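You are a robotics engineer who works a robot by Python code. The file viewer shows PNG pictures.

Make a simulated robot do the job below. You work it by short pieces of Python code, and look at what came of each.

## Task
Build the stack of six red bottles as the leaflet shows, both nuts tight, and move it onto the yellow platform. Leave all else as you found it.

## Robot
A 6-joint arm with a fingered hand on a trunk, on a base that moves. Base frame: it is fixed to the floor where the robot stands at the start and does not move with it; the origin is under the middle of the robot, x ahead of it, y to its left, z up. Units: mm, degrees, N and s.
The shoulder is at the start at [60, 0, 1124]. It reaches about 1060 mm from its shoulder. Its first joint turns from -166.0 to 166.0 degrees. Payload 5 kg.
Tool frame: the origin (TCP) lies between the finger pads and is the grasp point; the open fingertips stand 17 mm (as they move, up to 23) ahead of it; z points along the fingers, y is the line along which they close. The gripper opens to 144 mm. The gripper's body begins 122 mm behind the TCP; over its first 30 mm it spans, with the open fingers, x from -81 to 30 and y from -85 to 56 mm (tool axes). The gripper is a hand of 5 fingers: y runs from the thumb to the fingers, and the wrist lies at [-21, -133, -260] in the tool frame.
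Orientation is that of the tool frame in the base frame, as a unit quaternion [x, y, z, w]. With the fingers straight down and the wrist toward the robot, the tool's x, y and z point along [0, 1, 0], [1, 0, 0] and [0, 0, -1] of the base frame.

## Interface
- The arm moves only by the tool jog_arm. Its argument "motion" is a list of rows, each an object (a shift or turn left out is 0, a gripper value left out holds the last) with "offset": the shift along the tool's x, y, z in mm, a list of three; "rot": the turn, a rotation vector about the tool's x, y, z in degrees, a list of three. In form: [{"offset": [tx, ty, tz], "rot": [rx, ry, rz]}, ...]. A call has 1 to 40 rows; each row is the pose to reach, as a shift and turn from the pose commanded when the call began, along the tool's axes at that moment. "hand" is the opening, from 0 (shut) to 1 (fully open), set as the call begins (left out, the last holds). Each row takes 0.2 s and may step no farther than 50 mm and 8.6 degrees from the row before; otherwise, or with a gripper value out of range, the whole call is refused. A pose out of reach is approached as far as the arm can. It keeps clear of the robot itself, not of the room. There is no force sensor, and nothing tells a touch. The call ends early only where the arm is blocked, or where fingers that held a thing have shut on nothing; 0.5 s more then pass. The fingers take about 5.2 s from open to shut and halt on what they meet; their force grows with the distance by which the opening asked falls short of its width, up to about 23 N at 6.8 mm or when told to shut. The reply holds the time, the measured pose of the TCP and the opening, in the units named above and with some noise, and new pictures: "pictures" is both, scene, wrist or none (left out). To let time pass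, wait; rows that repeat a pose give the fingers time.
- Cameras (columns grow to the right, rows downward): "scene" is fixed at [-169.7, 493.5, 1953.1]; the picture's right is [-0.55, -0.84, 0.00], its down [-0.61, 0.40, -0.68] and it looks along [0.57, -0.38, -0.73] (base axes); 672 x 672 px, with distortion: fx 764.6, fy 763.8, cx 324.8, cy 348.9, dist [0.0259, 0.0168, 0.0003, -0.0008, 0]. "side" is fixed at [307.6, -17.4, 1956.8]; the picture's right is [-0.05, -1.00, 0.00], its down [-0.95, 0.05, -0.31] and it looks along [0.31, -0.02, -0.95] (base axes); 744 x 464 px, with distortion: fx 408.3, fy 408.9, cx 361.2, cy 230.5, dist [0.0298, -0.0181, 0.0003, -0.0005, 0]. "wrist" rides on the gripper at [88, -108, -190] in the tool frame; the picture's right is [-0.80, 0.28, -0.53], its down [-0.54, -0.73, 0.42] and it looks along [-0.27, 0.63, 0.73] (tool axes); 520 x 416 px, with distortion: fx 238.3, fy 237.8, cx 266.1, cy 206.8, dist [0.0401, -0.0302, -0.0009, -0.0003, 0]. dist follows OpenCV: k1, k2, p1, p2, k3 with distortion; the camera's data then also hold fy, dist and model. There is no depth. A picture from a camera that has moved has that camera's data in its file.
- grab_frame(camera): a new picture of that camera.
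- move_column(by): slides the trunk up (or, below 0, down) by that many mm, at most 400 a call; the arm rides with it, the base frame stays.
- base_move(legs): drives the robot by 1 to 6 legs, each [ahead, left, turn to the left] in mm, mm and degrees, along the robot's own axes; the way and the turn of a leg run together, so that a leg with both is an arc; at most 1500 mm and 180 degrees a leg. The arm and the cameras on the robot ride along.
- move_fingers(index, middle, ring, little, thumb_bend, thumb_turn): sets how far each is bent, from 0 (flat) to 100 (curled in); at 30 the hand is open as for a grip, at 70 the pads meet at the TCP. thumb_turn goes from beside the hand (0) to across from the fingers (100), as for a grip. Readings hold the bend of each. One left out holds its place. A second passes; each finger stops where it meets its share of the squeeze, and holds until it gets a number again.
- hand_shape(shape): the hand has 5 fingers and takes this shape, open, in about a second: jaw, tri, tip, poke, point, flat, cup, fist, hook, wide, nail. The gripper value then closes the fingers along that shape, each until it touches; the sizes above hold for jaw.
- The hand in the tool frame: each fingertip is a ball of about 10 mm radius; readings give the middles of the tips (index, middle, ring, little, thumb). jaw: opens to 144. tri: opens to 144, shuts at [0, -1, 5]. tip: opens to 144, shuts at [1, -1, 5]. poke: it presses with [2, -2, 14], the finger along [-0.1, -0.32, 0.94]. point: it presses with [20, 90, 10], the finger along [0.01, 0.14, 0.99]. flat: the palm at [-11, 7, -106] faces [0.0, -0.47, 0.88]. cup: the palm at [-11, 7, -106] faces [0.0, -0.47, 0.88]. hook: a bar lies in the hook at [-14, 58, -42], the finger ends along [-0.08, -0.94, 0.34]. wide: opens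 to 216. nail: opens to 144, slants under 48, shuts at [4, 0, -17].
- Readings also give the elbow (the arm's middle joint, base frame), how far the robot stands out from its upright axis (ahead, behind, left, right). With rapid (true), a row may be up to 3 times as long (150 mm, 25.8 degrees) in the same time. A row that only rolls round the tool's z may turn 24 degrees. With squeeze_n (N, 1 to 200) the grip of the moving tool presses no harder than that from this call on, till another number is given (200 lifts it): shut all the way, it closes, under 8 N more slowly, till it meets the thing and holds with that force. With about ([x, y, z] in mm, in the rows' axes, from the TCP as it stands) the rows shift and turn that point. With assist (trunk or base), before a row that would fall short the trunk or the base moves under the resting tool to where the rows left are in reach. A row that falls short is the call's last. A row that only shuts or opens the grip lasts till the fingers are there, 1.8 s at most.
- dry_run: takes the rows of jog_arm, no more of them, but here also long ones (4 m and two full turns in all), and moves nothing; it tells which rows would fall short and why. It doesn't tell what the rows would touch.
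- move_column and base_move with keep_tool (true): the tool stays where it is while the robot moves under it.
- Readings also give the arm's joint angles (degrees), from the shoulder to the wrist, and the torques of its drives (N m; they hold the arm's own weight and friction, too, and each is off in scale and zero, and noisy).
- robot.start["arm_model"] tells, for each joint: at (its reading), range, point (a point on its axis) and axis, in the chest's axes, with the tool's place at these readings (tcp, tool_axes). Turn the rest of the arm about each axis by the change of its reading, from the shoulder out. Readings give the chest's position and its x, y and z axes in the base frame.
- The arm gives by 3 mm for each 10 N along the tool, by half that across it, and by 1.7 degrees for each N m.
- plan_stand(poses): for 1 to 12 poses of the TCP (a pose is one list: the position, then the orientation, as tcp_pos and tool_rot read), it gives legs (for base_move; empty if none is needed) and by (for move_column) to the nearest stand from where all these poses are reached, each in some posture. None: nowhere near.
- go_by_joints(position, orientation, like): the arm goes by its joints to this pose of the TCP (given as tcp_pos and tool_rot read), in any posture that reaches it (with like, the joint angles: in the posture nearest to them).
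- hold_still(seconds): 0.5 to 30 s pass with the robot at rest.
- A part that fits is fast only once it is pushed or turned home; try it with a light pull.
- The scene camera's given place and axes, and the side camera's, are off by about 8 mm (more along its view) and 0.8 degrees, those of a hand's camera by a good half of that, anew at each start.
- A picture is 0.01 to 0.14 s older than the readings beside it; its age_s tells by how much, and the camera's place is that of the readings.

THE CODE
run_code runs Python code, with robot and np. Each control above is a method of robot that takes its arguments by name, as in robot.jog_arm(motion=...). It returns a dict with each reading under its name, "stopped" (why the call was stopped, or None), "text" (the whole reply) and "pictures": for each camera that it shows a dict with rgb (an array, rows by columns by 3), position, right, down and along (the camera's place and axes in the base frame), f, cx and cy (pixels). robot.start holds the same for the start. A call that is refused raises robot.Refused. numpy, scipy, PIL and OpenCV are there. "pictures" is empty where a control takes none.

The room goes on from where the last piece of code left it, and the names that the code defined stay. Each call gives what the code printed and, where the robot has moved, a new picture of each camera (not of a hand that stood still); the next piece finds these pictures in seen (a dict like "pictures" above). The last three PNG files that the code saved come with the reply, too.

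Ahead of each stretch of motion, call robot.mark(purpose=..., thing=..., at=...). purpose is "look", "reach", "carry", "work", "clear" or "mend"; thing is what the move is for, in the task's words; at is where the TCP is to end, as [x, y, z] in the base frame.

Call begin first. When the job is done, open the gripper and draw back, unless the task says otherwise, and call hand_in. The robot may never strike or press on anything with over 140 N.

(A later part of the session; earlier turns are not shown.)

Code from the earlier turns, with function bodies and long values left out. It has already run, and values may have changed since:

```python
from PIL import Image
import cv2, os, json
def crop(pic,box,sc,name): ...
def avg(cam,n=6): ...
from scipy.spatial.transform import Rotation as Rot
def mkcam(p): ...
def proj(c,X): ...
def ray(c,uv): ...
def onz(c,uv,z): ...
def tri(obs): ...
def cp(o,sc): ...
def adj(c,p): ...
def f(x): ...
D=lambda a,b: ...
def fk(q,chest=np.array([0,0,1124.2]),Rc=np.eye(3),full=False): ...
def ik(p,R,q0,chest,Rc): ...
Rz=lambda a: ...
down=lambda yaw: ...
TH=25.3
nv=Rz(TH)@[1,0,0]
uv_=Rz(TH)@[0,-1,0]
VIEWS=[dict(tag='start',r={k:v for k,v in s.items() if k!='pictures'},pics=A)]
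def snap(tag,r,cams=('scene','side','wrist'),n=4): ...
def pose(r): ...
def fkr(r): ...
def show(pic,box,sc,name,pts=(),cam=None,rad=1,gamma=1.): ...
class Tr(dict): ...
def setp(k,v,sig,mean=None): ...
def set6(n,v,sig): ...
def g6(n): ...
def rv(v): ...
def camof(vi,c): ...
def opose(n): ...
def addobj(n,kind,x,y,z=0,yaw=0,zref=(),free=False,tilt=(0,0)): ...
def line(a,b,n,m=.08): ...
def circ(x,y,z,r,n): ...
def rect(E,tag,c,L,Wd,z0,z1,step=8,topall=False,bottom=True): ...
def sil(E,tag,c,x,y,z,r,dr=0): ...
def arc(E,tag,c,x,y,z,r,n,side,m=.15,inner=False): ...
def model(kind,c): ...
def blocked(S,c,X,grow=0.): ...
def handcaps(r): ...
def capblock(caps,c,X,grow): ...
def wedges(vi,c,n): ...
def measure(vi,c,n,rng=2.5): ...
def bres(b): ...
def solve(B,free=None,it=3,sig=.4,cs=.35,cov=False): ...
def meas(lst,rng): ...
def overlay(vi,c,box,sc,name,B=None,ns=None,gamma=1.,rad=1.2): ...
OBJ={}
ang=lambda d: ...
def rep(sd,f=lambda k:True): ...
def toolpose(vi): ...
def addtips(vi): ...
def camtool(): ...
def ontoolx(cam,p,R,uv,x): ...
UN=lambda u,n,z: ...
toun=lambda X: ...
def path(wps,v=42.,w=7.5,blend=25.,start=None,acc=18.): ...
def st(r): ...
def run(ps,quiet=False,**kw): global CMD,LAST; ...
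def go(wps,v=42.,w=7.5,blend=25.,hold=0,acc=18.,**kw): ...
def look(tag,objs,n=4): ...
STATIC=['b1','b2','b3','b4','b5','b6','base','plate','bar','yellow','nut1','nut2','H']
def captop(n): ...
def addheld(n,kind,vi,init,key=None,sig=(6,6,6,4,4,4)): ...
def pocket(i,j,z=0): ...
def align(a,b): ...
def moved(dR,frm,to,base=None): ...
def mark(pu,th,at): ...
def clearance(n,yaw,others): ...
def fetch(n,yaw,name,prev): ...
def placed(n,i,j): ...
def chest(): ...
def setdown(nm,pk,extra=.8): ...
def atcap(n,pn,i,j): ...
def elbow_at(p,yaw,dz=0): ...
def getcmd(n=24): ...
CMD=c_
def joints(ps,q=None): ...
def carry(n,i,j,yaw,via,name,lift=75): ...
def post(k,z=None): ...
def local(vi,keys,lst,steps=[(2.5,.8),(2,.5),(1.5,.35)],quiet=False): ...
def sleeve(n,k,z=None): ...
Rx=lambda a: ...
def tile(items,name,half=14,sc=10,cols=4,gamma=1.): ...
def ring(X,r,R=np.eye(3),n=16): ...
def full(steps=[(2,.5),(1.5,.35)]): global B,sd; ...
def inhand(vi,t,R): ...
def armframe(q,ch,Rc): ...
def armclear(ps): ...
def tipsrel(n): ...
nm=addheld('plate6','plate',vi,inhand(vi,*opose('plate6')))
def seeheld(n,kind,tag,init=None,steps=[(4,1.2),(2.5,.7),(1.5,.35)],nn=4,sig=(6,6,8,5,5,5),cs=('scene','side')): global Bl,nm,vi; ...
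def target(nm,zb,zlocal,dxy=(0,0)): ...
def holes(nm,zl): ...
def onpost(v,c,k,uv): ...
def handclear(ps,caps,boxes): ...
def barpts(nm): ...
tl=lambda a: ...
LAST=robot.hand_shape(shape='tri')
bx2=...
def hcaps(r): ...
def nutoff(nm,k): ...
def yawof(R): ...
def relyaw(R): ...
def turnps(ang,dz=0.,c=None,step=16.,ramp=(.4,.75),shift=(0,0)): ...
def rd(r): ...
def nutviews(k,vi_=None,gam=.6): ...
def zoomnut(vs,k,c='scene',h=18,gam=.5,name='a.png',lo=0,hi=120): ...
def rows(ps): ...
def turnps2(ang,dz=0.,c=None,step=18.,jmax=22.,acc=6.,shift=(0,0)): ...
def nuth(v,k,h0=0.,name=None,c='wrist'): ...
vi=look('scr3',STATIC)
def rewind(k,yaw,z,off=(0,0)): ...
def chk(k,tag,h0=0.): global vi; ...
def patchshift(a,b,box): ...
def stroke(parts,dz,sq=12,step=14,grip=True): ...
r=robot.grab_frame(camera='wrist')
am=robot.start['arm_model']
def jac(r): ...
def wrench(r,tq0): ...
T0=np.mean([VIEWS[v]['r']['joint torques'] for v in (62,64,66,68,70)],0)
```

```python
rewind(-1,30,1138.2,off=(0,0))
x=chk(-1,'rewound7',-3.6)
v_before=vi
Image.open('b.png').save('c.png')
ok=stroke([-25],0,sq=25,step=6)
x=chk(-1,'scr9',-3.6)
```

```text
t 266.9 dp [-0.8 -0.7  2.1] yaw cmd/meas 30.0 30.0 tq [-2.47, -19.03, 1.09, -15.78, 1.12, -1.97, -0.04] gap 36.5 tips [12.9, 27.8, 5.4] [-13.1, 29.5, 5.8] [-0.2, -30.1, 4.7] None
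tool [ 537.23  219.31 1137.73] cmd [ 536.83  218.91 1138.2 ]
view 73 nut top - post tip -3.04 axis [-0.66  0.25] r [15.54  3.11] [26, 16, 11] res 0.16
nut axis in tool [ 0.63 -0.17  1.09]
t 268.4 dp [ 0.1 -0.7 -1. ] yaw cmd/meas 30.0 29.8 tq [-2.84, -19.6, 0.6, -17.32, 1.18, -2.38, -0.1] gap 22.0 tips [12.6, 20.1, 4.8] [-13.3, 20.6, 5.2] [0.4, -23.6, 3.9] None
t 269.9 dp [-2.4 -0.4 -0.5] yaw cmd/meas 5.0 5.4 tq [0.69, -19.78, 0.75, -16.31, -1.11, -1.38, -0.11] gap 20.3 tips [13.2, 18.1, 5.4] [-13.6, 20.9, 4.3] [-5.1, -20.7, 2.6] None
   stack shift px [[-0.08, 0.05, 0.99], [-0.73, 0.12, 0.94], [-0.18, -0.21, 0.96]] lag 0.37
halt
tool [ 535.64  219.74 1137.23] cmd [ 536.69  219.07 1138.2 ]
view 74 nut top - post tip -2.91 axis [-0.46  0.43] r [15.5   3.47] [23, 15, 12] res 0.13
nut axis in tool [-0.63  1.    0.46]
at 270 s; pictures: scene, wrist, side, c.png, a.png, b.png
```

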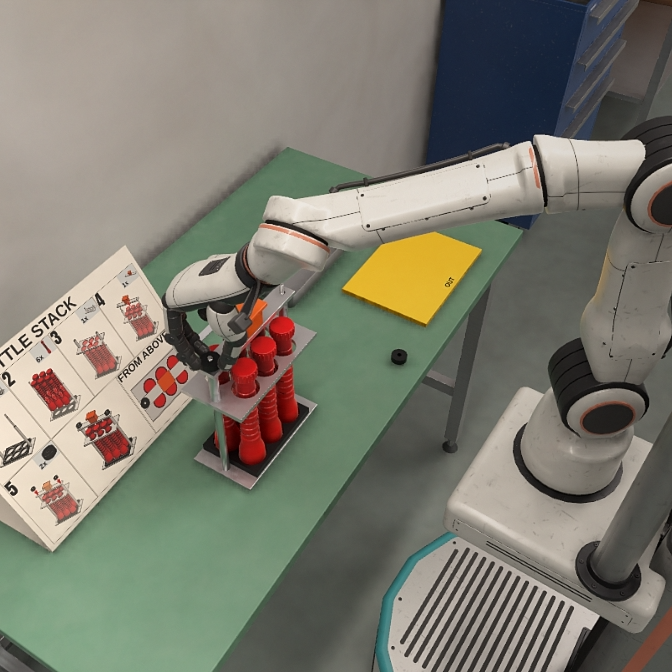

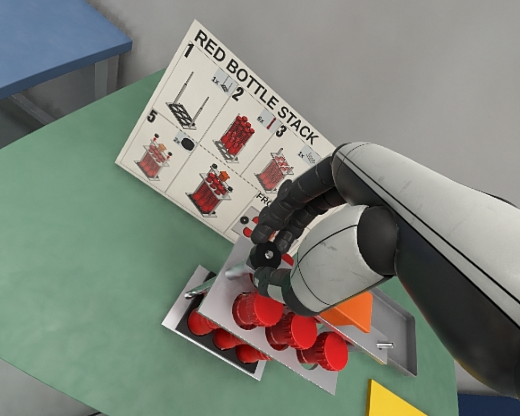

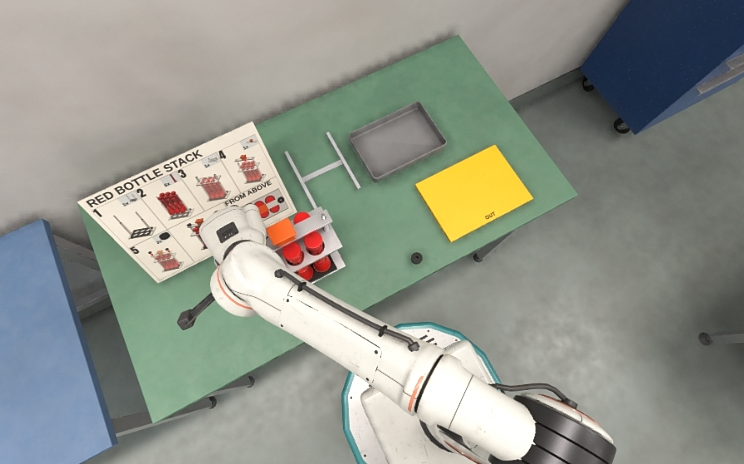

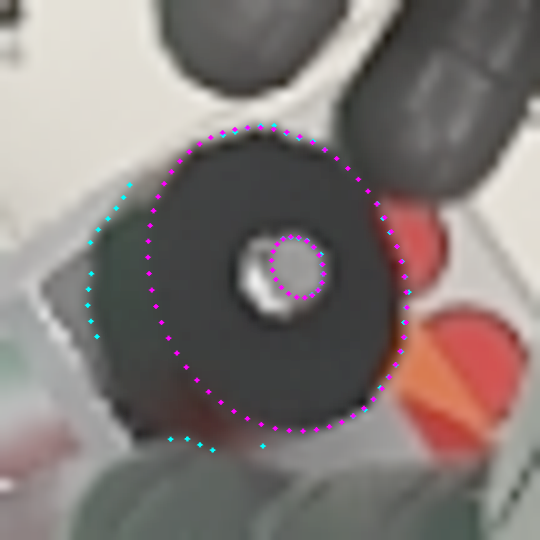

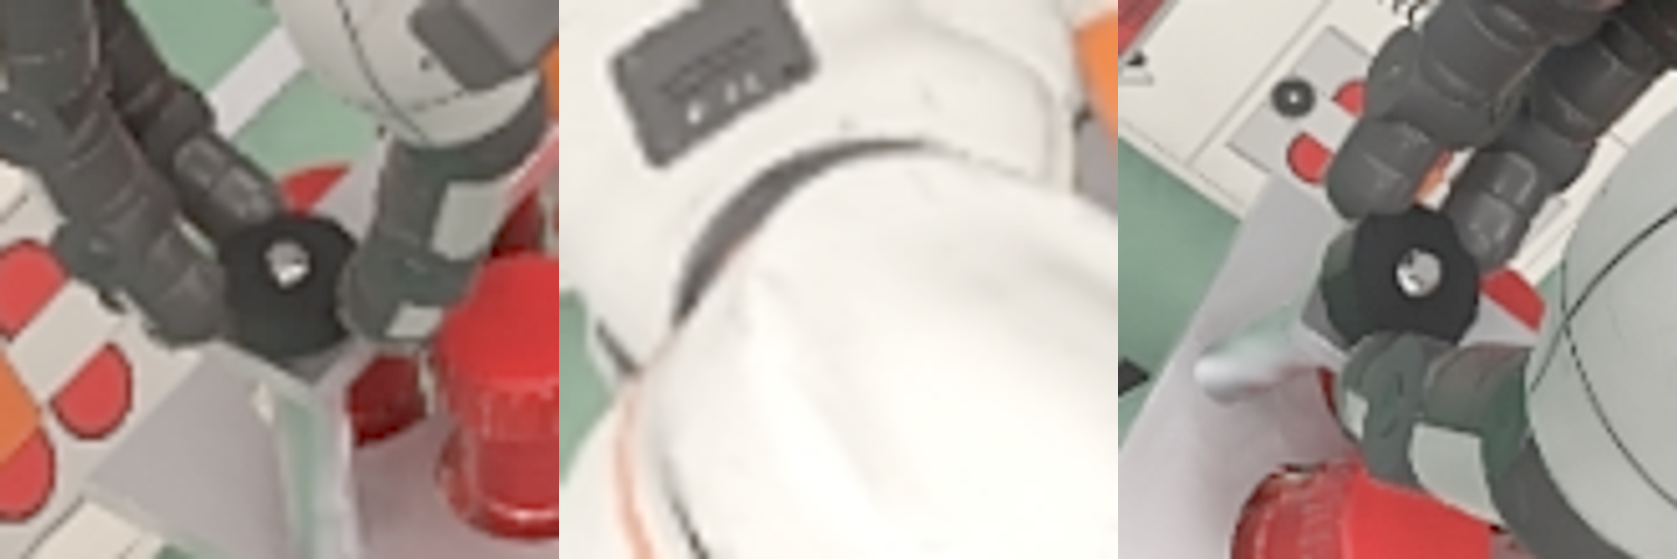

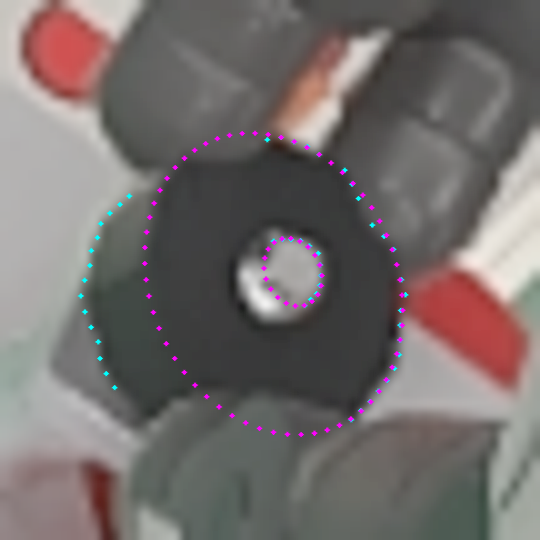

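```python
d=np.abs(VIEWS[74]['pics']['scene']['rgb'].astype(float)-VIEWS[73]['pics']['scene']['rgb'].astype(float))
show(np.clip(d*4,0,255).astype(np.uint8),(165,260,345,500),4,'c.png')
def topview(v,k,z,c='wrist',half=24,sc=12,hi=110):
    g=np.arange(-half,half,1/sc); U,N=np.meshgrid(g,-g); P=post(k)+[0,0,z]+U.reshape(-1,1)*uv_+N.reshape(-1,1)*nv
    uv=proj(camof(v,c),P).reshape(len(g),len(g),2).astype(np.float32)
    im=cv2.remap(VIEWS[v]['pics'][c]['rgb'].astype(np.float32),uv[...,0],uv[...,1],cv2.INTER_CUBIC)
    return (255*np.clip(im/hi,0,1)**.8).astype(np.uint8)
Image.fromarray(np.hstack([topview(v,-1,-3.3,hi=180) for v in (72,73,74)])).save('a.png')
Image.fromarray(np.hstack([topview(v,-1,-9,'scene') for v in (72,73,74)])).save('b.png')
for v in (73,74):
    p,R=toolpose(v); print(v,'visual lag %.2f'%(relyaw(R)-relyaw(VIEWS[v]['cmd'][1])),np.degrees(Rot.from_matrix(R@VIEWS[v]['cmd'][1].T).as_rotvec()))
```

```text
73 visual lag -0.02 [-0.08 -0.15 -0.02]
74 visual lag 0.44 [0.25 0.22 0.44]
at 270 s; pictures: c.png, a.png, b.png
```

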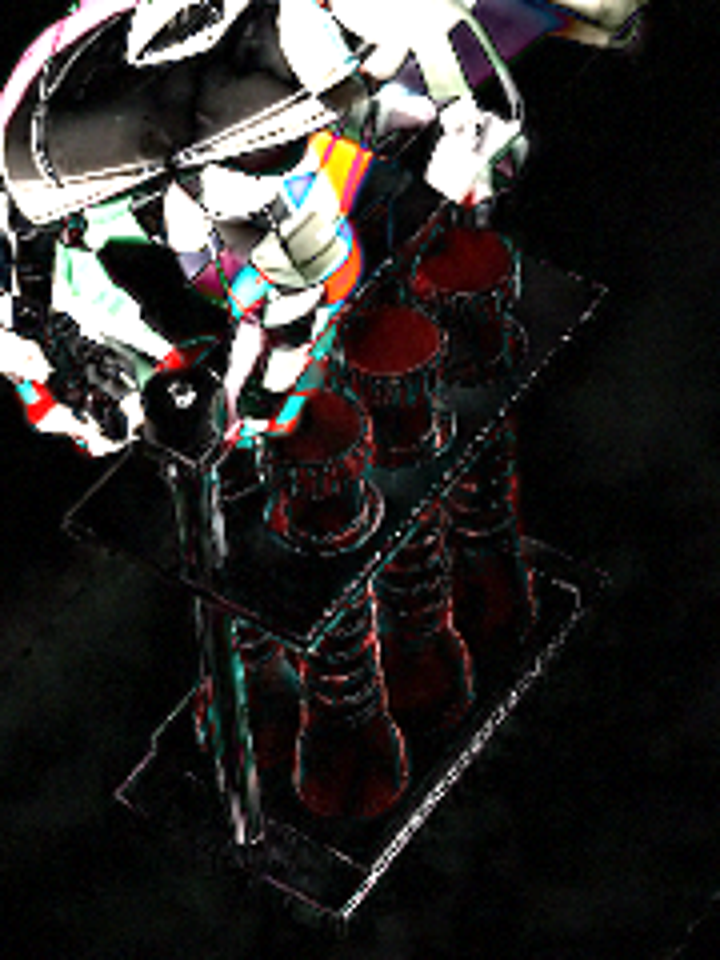

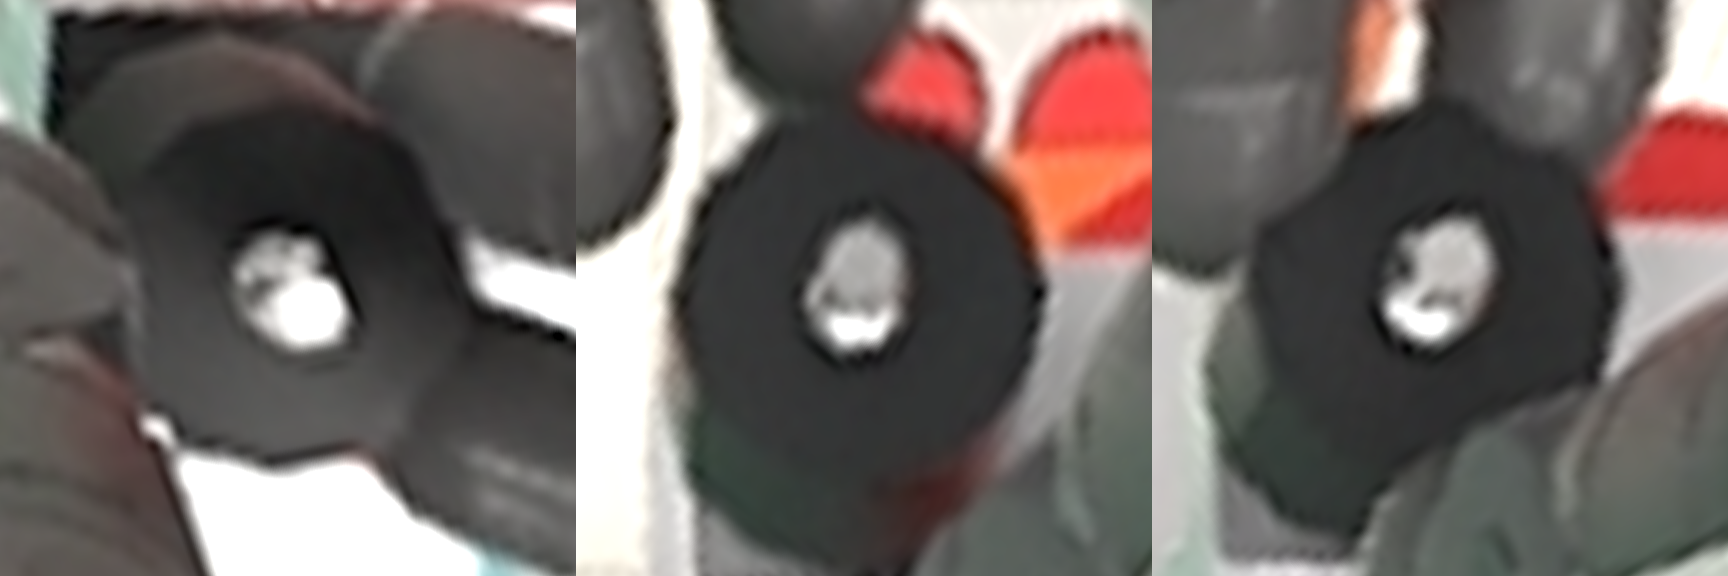

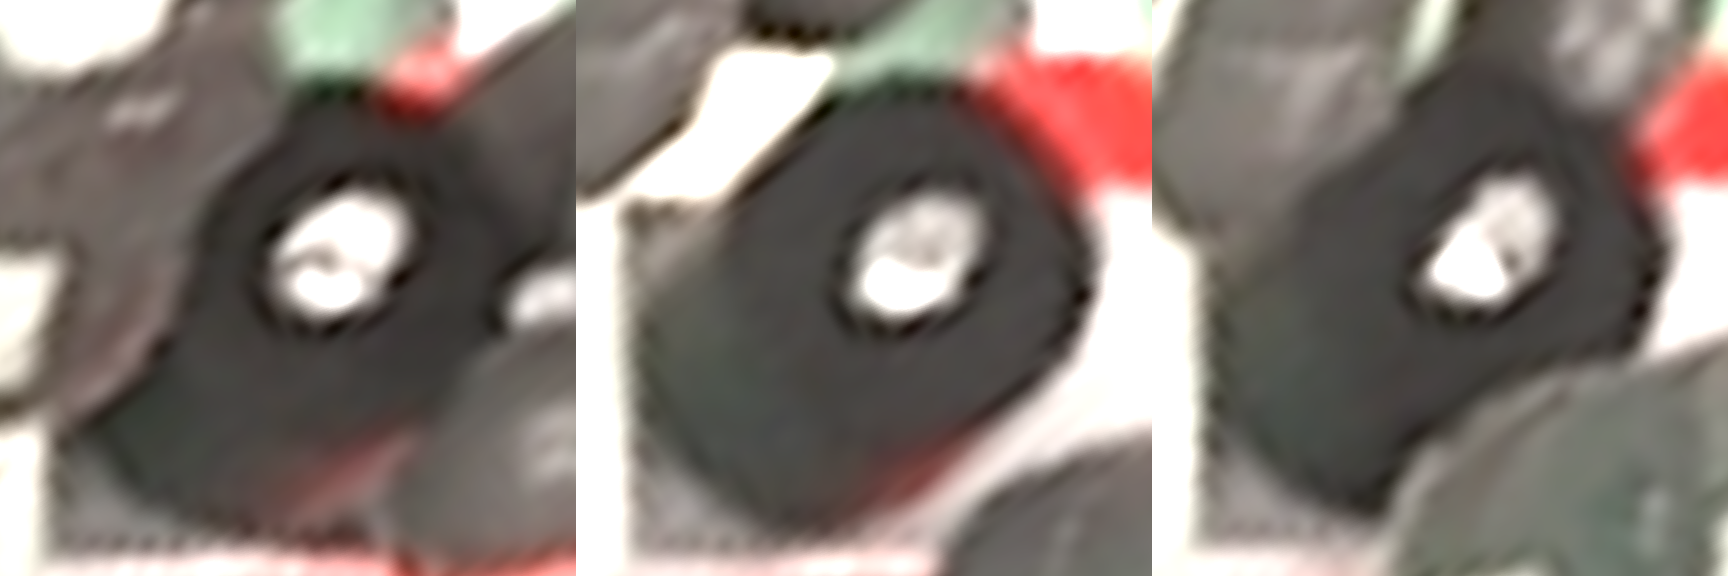

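```python
print(opose('nut1')[0])
Bl=local(vi,['nut1'],[(vi,'scene',['nut1']),(vi,'side',['nut1'])])
N1=opose('nut1')[0].copy(); print(N1,toun(N1))
RG=down(TH+50); pG=np.array([N1[0],N1[1],867.6])-RG[:,1]*1.0
p0,R0=CMD
wps=[(p0+[0,0,42],down(TH+8)),(UN(230,455,1180),down(TH+35)),(UN(400,446,1060),RG),(pG+[0,0,60],RG),(pG,RG,14)]
ps=[CMD]+path(wps,blend=45)
print(len(ps)); print(np.round([toun(p) for p,R in ps]))
print(handclear(ps,hcaps(VIEWS[54]['r']),bx2)); print(armclear(ps)); print(np.round(joints(ps))[::3])
print(robot.dry_run(motion=rows(ps))['text'])
# range at right post
PR_=post(1).copy(); PR_[2]=1139
ys=np.arange(140,-161,-10)
q=None
for seq in (np.arange(0,141,5),np.arange(0,-161,-5)):
    try:
        J=joints([(PR_,down(TH+y)) for y in seq]); print([(int(y),)+tuple(np.round(j).astype(int).tolist()) for y,j in zip(seq,J)][-9:])
    except Exception as e: print(e)
print(list(zip(ys.tolist(),handclear([(PR_,down(TH+y)) for y in ys],hcaps(VIEWS[73]['r']),[bx2[5]]).tolist())))
```

```text
[ 580.1  -184.83  855.01]
sc:nut1:45/0.12 si:nut1:46/0.06
nut1.0 580.14±0.18; nut1.1 -184.80±0.17
[ 580.14 -184.8   855.01] [415.   445.52 855.01]
22
[[  31.  579. 1138.]
 [  31.  579. 1147.]
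 [  34.  577. 1172.]
 [  66.  557. 1180.]
 [ 101.  535. 1180.]
 [ 136.  514. 1180.]
 [ 171.  492. 1180.]
 [ 206.  470. 1179.]
 [ 243.  456. 1168.]
 [ 278.  452. 1146.]
 [ 312.  451. 1122.]
 [ 346.  449. 1098.]
 [ 378.  447. 1073.]
 [ 400.  446. 1039.]
 [ 407.  445.  998.]
 [ 412.  445.  958.]
 [ 415.  445.  931.]
 [ 415.  445.  917.]
 [ 416.  445.  903.]
 [ 416.  445.  890.]
 [ 416.  445.  876.]
 [ 416.  445.  868.]]
[  6.  10.  22.  20.   1.   5.  26.  56.  71.  67.  71.  86. 111. 118. 121. 130. 135. 138. 142. 140. 136. 133.]
[293. 300. 324. 346. 349. 352. 361. 375. 382. 379. 379. 384. 393. 393. 385. 378. 376. 375. 374. 373. 372. 372.]
[[ -34.   -3.  109.  -37.   49.   28.    0.]
 [ -29.  -10.  111.  -25.   51.    7.    0.]
 [ -10.  -25.  123.    1.   55.  -41.    0.]
 [  16.  -26.  129.   16.   71.  -90.    0.]
 [  33.  -12.  128.   19.   77. -123.    0.]
 [  37.    2.  132.   29.   66. -138.    0.]
 [  38.   10.  133.   36.   59. -144.    0.]
 [  38.   15.  133.   41.   55. -149.    0.]]
every row is in reach
fingertips at the last pose, as now bent (base frame): [[570.0, -166.0, 862.0], [597.0, -169.0, 862.0], [612.0, -201.0, 960.0], [628.0, -207.0, 966.0], [579.0, -208.0, 864.0]]
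[(100, 4, 16, 87, 1, 108, -145, 0), (105, 3, 17, 85, -2, 112, -150, 0), (110, 3, 19, 83, -6, 116, -156, 0), (115, 2, 21, 81, -9, 121, -162, 0), (120, 1, 22, 78, -13, 125, -167, 0), (125, 0, 23, 77, -16, 128, -172, 3), (130, -1, 23, 77, -18, 127, -172, 16), (135, -3, 22, 78, -19, 125, -172, 29), (140, -4, 21, 79, -21, 124, -172, 42)]
[(-120, -22, 22, 79, -76, 137, 86, 0), (-125, -21, 23, 77, -77, 142, 87, 0), (-130, -20, 25, 75, -78, 146, 88, 0), (-135, -19, 26, 73, -80, 150, 88, 0), (-140, -19, 27, 71, -81, 155, 88, 0), (-145, -18, 28, 70, -83, 159, 88, 0), (-150, -17, 29, 68, -85, 164, 88, 0), (-155, -16, 29, 68, -82, 164, 93, 3), (-160, -15, 29, 68, -79, 164, 97, 5)]
[(140, 15.0), (130, 8.0), (120, 5.0), (110, 3.0), (100, 3.0), (90, 4.0), (80, 6.0), (70, 9.0), (60, 10.0), (50, 13.0), (40, 18.0), (30, 25.0), (20, 32.0), (10, 38.0), (0, 43.0), (-10, 47.0), (-20, 40.0), (-30, 34.0), (-40, 29.0), (-50, 24.0), (-60, 21.0), (-70, 18.0), (-80, 17.0), (-90, 17.0), (-100, 17.0), (-110, 19.0), (-120, 22.0), (-130, 26.0), (-140, 31.0), (-150, 27.0), (-160, 21.0)]
at 270 s; pictures: scene, wrist, side
```

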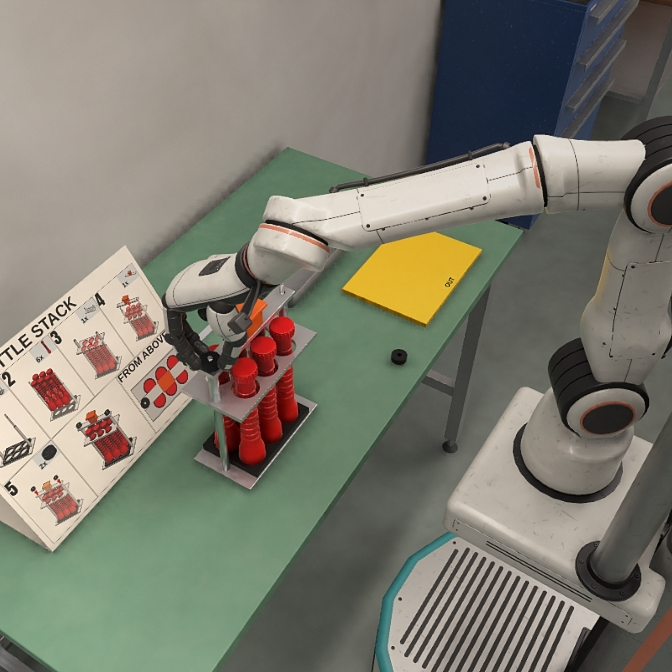

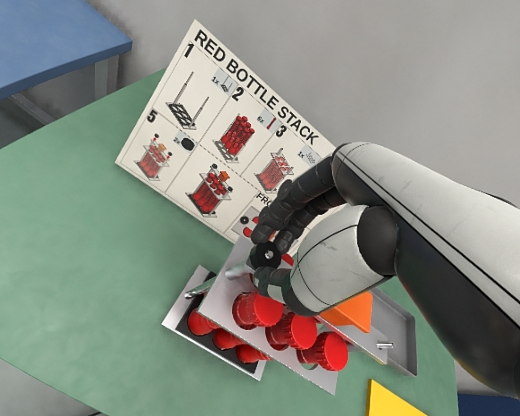

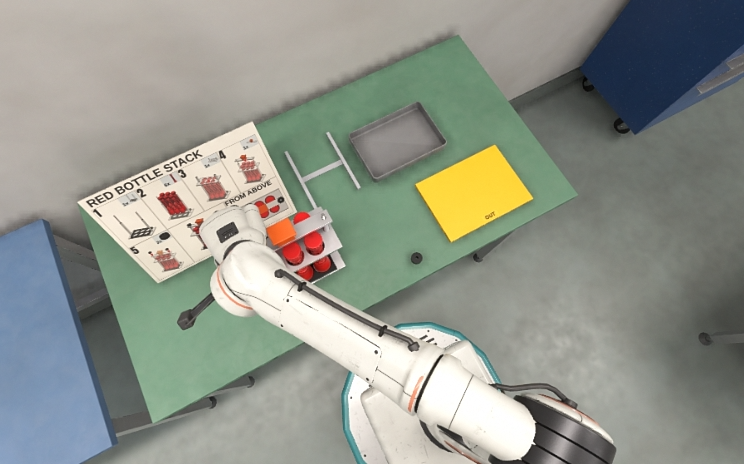

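```python
wps=[(p0+[0,0,62],down(TH+10)),(UN(230,450,1195),down(TH+35)),(UN(400,446,1060),RG),(pG+[0,0,60],RG),(pG,RG,14)]
ps=path(wps,blend=45)
hc=handclear(ps,hcaps(VIEWS[54]['r']),bx2); print(hc)
assert hc[2:].min()>12
mark('clear','left nut',p0)
run([CMD],quiet=True,hand=42/144,squeeze_n=12); rd(LAST)
mark('reach','second nut',pG)
run(ps)
vi=look('at nut1',STATIC); Bl=local(vi,['nut1'],[(vi,'wrist',None),(vi,'scene',['nut1']),(vi,'side',['nut1'])])
print(opose('nut1')[0]); print(inhand(vi,*opose('nut1')))
overlay(vi,'wrist',(200,180,340,320),5,'a.png',Bl,gamma=.7)
```

```text
[ 10.  23.  42.  22.  19.  27.  51.  78.  81.  75.  79.  93. 115. 118. 122. 130. 136. 139. 142. 140. 135. 133.]
t 271.4 dp [ 0.1 -0.4 -1. ] yaw cmd/meas 5.0 5.0 tq [-2.8, -18.66, 1.12, -15.79, -0.23, -1.81, -0.16] gap 42.7 tips [12.7, 32.6, 5.6] [-11.7, 32.5, 5.6] [-0.5, -32.9, 4.6] None
t 276.8 stop None tcp [ 580.8 -185.2  867.1] err [ 0.91  0.57 -0.5 ] [-0.1   0.13  0.11] gap 44.1 
 tips [[13.1, 31.4, 5.1], [-11.7, 32.5, 5.6], [-35.0, -9.8, -78.9], [-51.7, -12.1, -88.1], [0.7, -33.2, 3.6]] 
 q [37.4, 14.5, 0.0, 133.8, 40.8, 54.8, -148.5] tq [-3.15, -18.1, 0.62, -8.16, 2.07, 1.85, -0.07] chest z 1124.1
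wr:base:80/0.20 wr:yellow:13/0.06 wr:nut1:25/0.16 wr:H:23/0.24 wr:p1:14/0.43 wr:p2:13/0.45 wr:p4:5/0.16 wr:plateS:4/0.24 wr:tips75:11/0.17 sc:nut1:41/0.10 si:nut1:13/0.09
nut1.0 580.47±0.17; nut1.1 -184.70±0.19; v75.0 0.05±0.28; v75.1 -0.04±0.34; v75.2 -0.59±0.21; v75.3 0.04±0.04; v75.4 0.10±0.05; v75.5 0.01±0.03
[ 580.47 -184.7   855.01]
[ -1.08   0.42  11.94  -0.06  -0.03 -75.36]
at 277 s; pictures: scene, wrist, side, a.png
```

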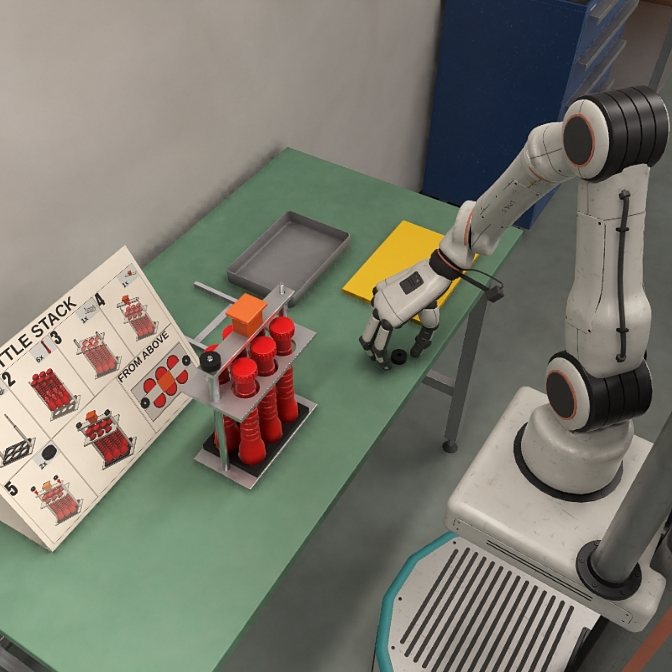

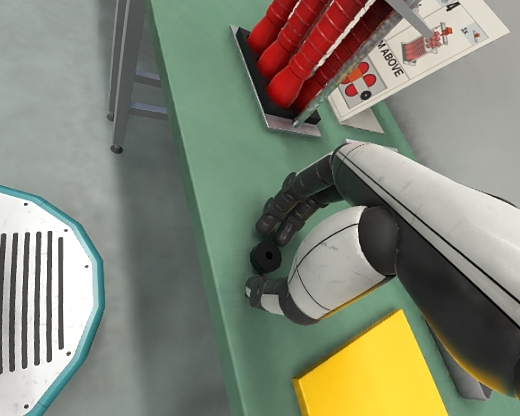

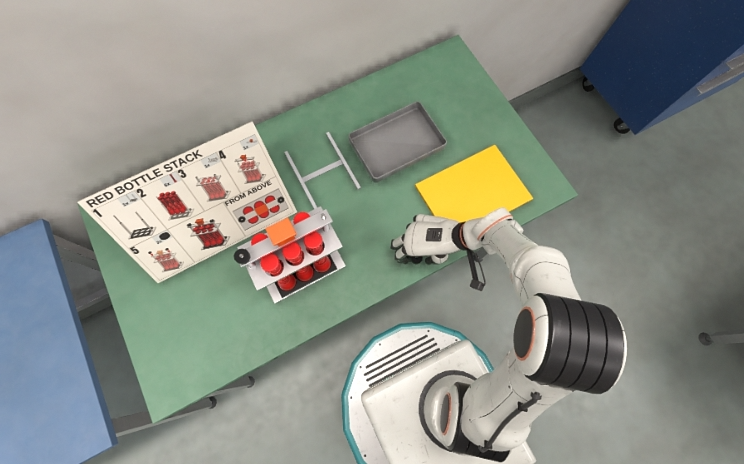

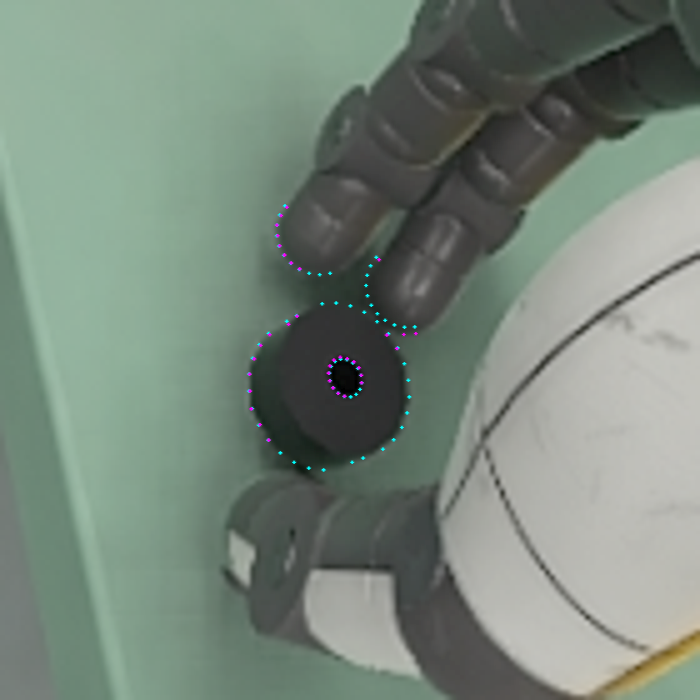

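```python
old=[g6(k).copy() for k in ('base','plateS','barS')]; oldp=post(1).copy()
Bl=local(vi,['base','plateS','barS'],[(vi,c,['base','plateS','barS']) for c in ('scene','side')])
for k,o in zip(('base','plateS','barS'),old): print(k,g6(k)-o)
print(post(1),post(1)-oldp)
overlay(vi,'scene',(180,270,330,500),4.5,'b.png',Bl,gamma=.8)
init=inhand(vi,*opose('nut1'))
run([CMD],quiet=True,hand=0,squeeze_n=12); rd(LAST)
STATIC.remove('nut1')
seeheld('nut1','nut','grip nut1',init=init,sig=(2,2,1,1,1,0))
print(g6(OBJ[nm]['held'])); print([ (v,g6(f'h{v}')) for v in (55,56,57,58)])
overlay(vi,'wrist',(200,180,340,320),5,'a.png',Bl,gamma=.7)
```

```text
sc:base:99/0.22 sc:plateS:69/0.08 sc:barS:65/0.10 si:base:87/0.17 si:plateS:76/0.07 si:barS:72/0.14
barS.0 577.57±0.26; barS.1 134.28±0.17; barS.2 1116.99±0.32; barS.3 0.17±0.19; barS.4 -0.43±0.21; barS.5 -64.81±0.18; base.0 577.56±0.13; base.1 134.51±0.14; base.5 -64.63±0.14; plateS.0 577.12±0.21; plateS.1 134.27±0.15; plateS.2 1042.60±0.36; plateS.3 0.01±0.23; plateS.4 0.13±0.36; plateS.5 -64.82±0.16
base [-0.04  0.17  0.    0.    0.   -0.02]
plateS [-0.26 -0.36  0.07 -0.01  0.1  -0.04]
barS [-0.08 -0.72  0.27  0.09  0.12 -0.11]
[ 617.84   49.57 1139.67] [-0.07  0.15 -0.  ]
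t 278.7 dp [ 0.9  0.4 -0.3] yaw cmd/meas 50.0 50.0 tq [-3.34, -17.25, 0.66, -8.18, 2.3, 1.8, -0.19] gap 22.3 tips [11.9, 19.6, 4.1] [-11.6, 19.4, 6.5] [-0.3, -24.3, 3.9] None
wr:base:79/0.17 wr:yellow:14/0.05 wr:H:23/0.20 wr:p1:14/0.47 wr:p2:13/0.38 wr:p4:5/0.19 wr:plateS:4/0.16 wr:tips76:5/0.65 wr:nut1@76:21/0.10 sc:nut1@76:26/0.07 si:nut1@76:10/0.32
h76.0 -0.67±0.33; h76.1 -0.31±0.35; h76.2 12.07±0.50; h76.3 -0.08±0.97; h76.4 -0.09±0.91; v76.0 0.20±0.30; v76.1 0.04±0.38; v76.2 -0.52±0.21; v76.3 0.04±0.05; v76.4 0.09±0.05; v76.5 -0.01±0.03
tool err [-0.46  0.71 -0.5 ] [-0.08  0.04  0.06]
[ -0.67  -0.31  12.07  -0.08  -0.09 -75.36]
[(55, array([ 0.02,  1.22, 12.52, -0.19, -0.12, -3.3 ])), (56, array([ 0.04,  0.34, 12.62, -0.27, -0.34, -3.3 ])), (57, array([-0.07,  0.11, 12.6 , -0.24, -0.48, -3.3 ])), (58, array([-0.06,  0.85, 12.26, -0.24, -0.38, -3.3 ]))]
at 279 s; pictures: scene, wrist, side, b.png, a.png
```

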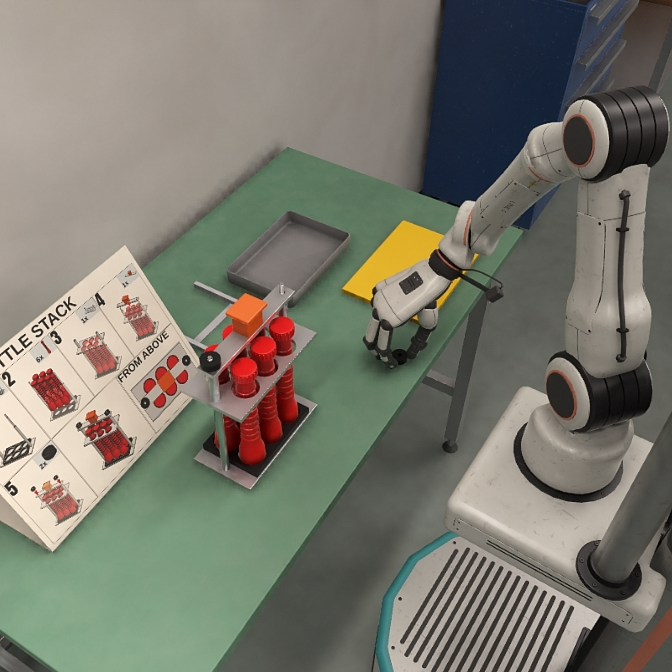

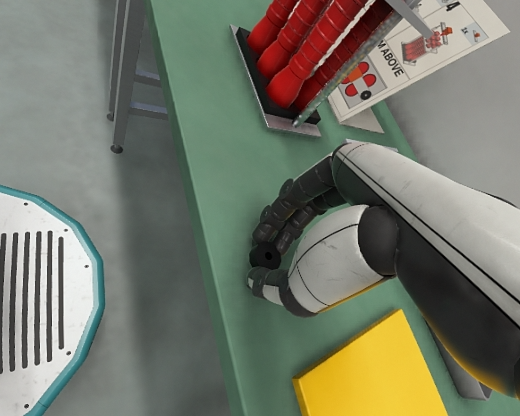

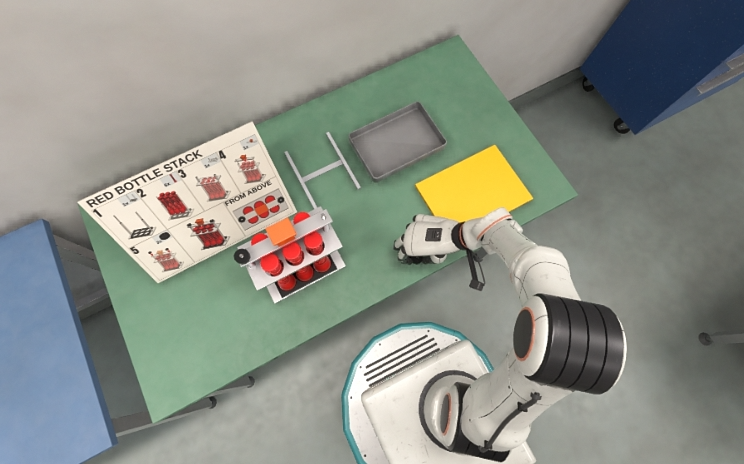

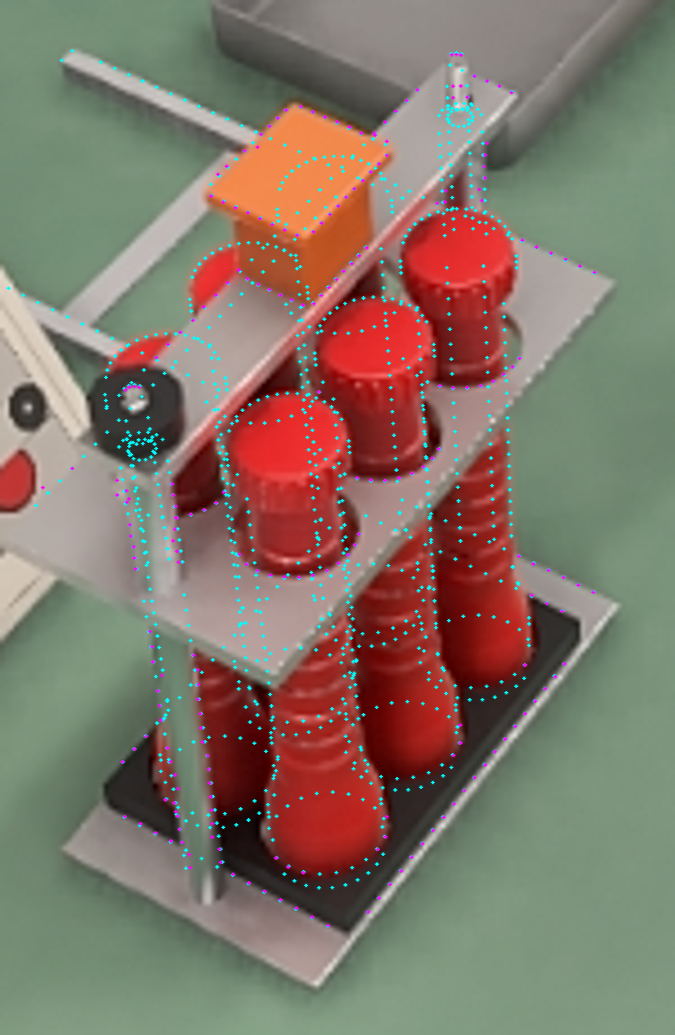

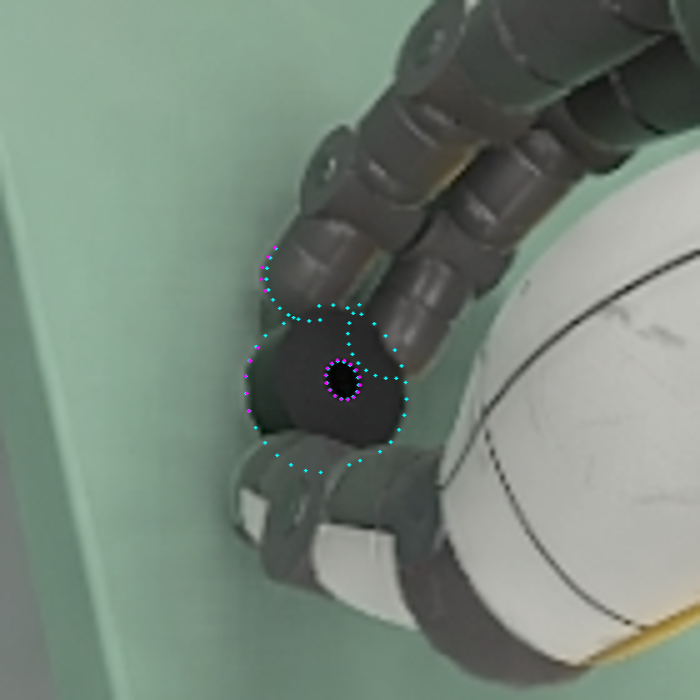

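```python
nc=np.array([-.5,-.3,17.1]); RT=down(TH+116); pT=post(1)+[0,0,3.5]-RT@nc
p0,R0=CMD
wps=[(p0+[0,0,50],R0,25),(UN(330,520,1150),down(TH+85)),(pT+[0,0,34],RT),(pT,RT,12)]
ps=path(wps,blend=40)
print(np.round([toun(p) for p,R in ps]).tolist())
hc=handclear(ps,hcaps(LAST)+[(np.array([0,0,6.]),np.array([0,0,6.1]),17)],bx2); print(hc); J=np.array(joints(ps)); print(np.round(J[:,5]),J[:,6].max())
t=robot.dry_run(motion=rows(ps))['text']; print(t[:100])
assert t.startswith('every row') and hc[:-3].min()>10
mark('carry','second nut',pT-[0,0,19])
run(ps,quiet=True); rd(LAST)
seeheld('nut1','nut','nut1 over post',sig=(2,2,1,1,1,0))
print(g6(OBJ[nm]['held'])); e=nutoff(nm,1)
overlay(vi,'wrist',(200,190,340,330),6,'b.png',Bl,gamma=.7); nutviews(1)
```

```text
[[416.0, 445.0, 876.0], [416.0, 445.0, 899.0], [412.0, 448.0, 923.0], [402.0, 457.0, 956.0], [388.0, 469.0, 993.0], [375.0, 481.0, 1029.0], [361.0, 493.0, 1066.0], [348.0, 505.0, 1102.0], [331.0, 518.0, 1137.0], [310.0, 531.0, 1157.0], [284.0, 544.0, 1168.0], [258.0, 558.0, 1179.0], [234.0, 571.0, 1188.0], [223.0, 577.0, 1189.0], [219.0, 579.0, 1180.0], [219.0, 579.0, 1168.0], [219.0, 579.0, 1160.0]]
[142. 143. 134. 118. 102.  87.  79.  64.  60.  52.  33.  22.  26.  26.  16.   5.  -3.]
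[-148. -145. -142. -140. -139. -139. -140. -142. -144. -148. -152. -156. -161. -165. -164. -164. -163.] 6.011442249039552e-11
every row is in reach
fingertips at the last pose, as now bent (base frame): [[594.0, 52.0, 1155.0],
t 283.2 dp [ 0.6  0.2 -0.7] yaw cmd/meas 116.0 115.8 tq [-2.59, -25.48, 1.16, -13.16, 3.0, 2.23, -0.12] gap 22.5 tips [13.7, 19.5, 4.7] [-13.4, 19.0, 4.9] [-0.3, -24.3, 3.9] None
wr:base:65/0.13 wr:H:12/0.15 wr:p1:4/0.60 wr:p2:16/0.19 wr:p3:6/0.13 wr:plateS:56/0.14 wr:tips77:9/0.56 wr:nut1@77:15/0.19 si:nut1@77:8/1.02
h77.0 -0.87±0.38; h77.1 -0.42±0.59; h77.2 12.24±0.86; h77.3 -0.18±0.98; h77.4 -0.24±0.97; v77.0 -0.28±0.38; v77.1 0.01±0.35; v77.2 0.52±0.57; v77.3 0.05±0.05; v77.4 -0.04±0.05; v77.5 -0.02±0.04
tool err [ 0.1  -0.14  0.1 ] [ 0.24  0.37 -0.15]
[ -0.87  -0.42  12.24  -0.18  -0.24 -75.36]
nut foot - post tip [-0.02  0.36  3.55]
at 283 s; pictures: scene, wrist, side, b.png, a.png
```

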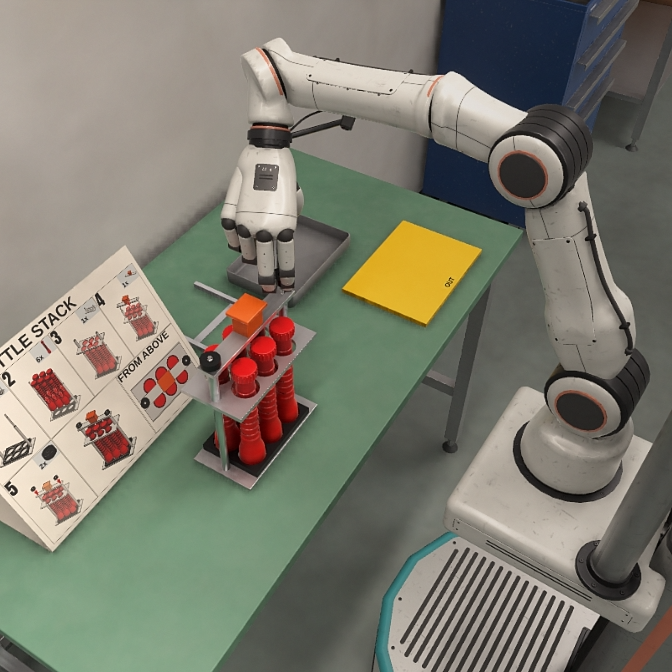

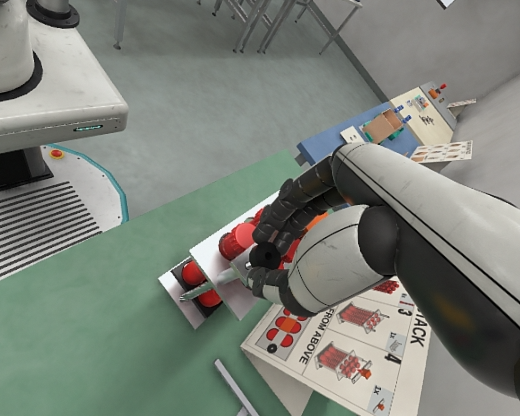

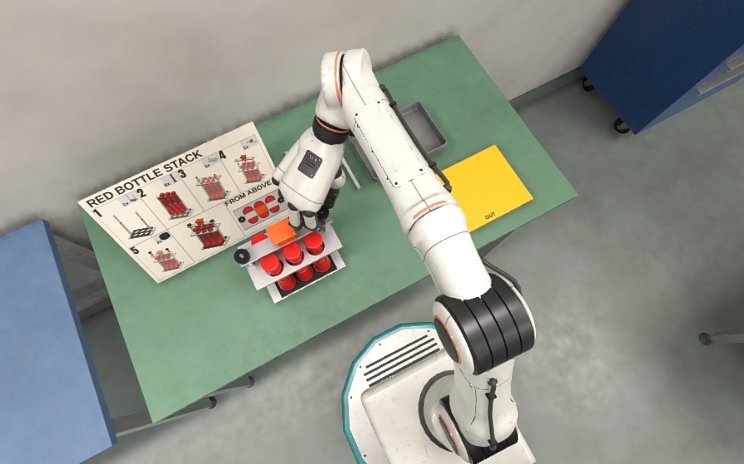

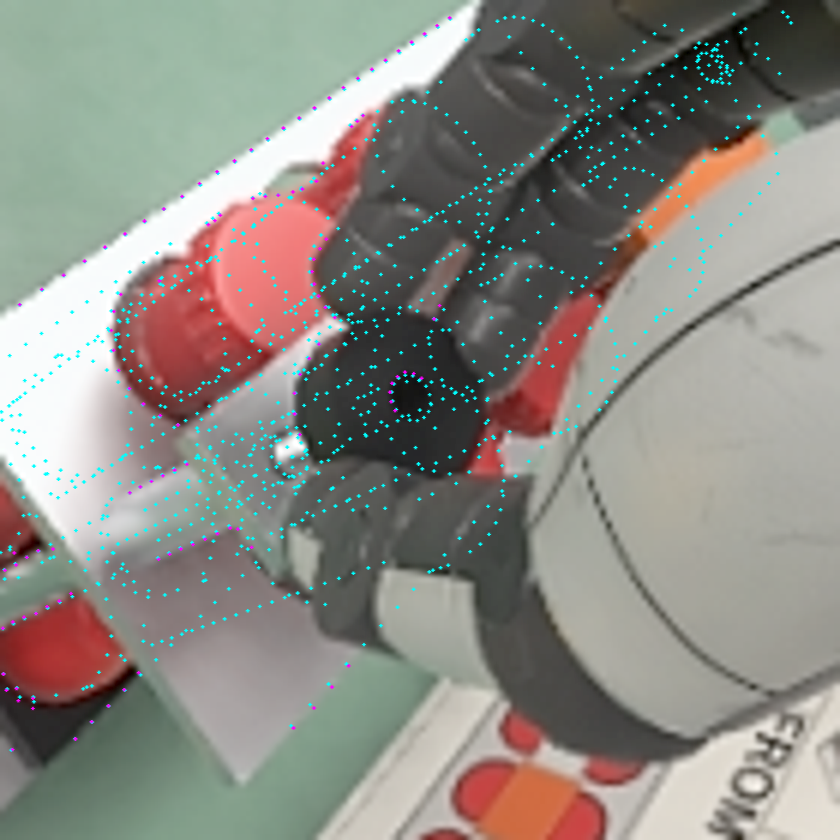

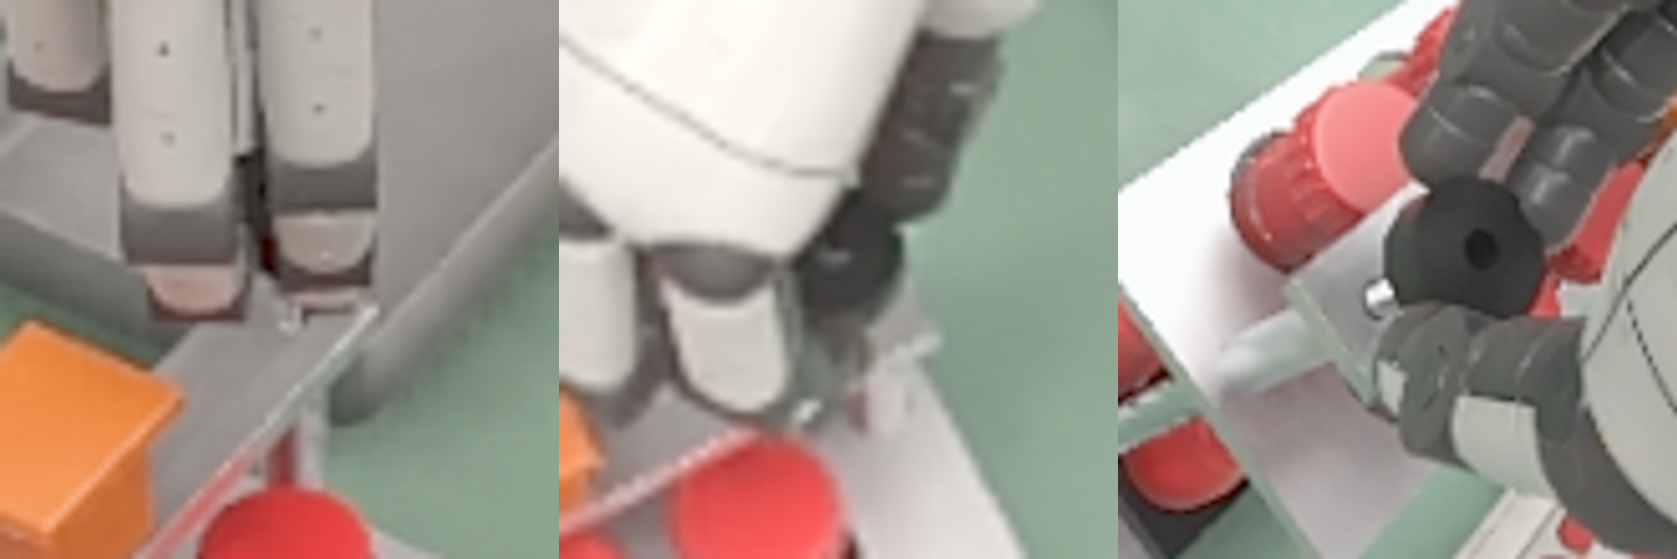

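```python
tq0=np.array(LAST['joint torques']); p0,R0=CMD; sh=-nv*.25
run([(p0+sh+[0,0,-z],R0) for z in (2,4,6,7.5)],quiet=True); rd(LAST)
dz_=LAST['tcp_pos'][2]-CMD[0][2]; dt=LAST['joint torques'][1]-tq0[1]; print(dz_,dt)
if dz_<1.3 and dt<2:
    p0,R0=CMD; run([(p0+[0,0,-z],R0) for z in (3,7,10,12,13.5)],quiet=True); rd(LAST)
seeheld('nut1','nut','nut1 on post',sig=(2,2,1,1,1,0))
print(g6(OBJ[nm]['held'])); e=nutoff(nm,1); nutviews(1)
x,_=nuth(vi,1,1.5,name='b.png')
```

```text
t 284.4 dp [ 1.1 -1.  -0.7] yaw cmd/meas 116.0 115.8 tq [-2.93, -24.96, 0.58, -12.91, 3.12, 2.09, -0.1] gap 22.5 tips [13.7, 19.5, 4.7] [-11.8, 18.8, 5.1] [-1.3, -23.4, 3.7] None
-0.6744588471115094 0.5199999999999996
t 285.7 dp [ 0.  -0.2  1.8] yaw cmd/meas 116.0 115.9 tq [-4.17, -22.54, 0.63, -10.71, 2.74, 1.79, -0.12] gap 23.0 tips [12.3, 19.0, 4.9] [-11.8, 18.8, 5.1] [-0.8, -25.2, 4.3] None
wr:base:71/0.16 wr:H:12/0.09 wr:p2:17/0.44 wr:plateS:51/0.14 wr:tips78:7/0.13 wr:nut1@78:6/0.16 si:nut1@78:3/0.28
h78.0 -1.37±0.41; h78.1 -0.25±0.69; h78.2 12.54±0.89; h78.3 -0.22±1.00; h78.4 -0.30±0.99; v78.0 -0.81±0.37; v78.1 -0.10±0.34; v78.2 0.23±0.56; v78.3 0.03±0.05; v78.4 -0.05±0.05; v78.5 -0.04±0.04
tool err [-0.11  0.65  1.95] [ 0.05  0.41 -0.13]
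[ -1.37  -0.25  12.54  -0.22  -0.3  -75.36]
nut foot - post tip [ -1.16   0.6  -15.9 ]
view 78 nut top - post tip 1.80 axis [0.17 0.66] r [15.62  2.99] [21, 17, 20] res 0.09
at 286 s; pictures: scene, wrist, side, a.png, b.png
```

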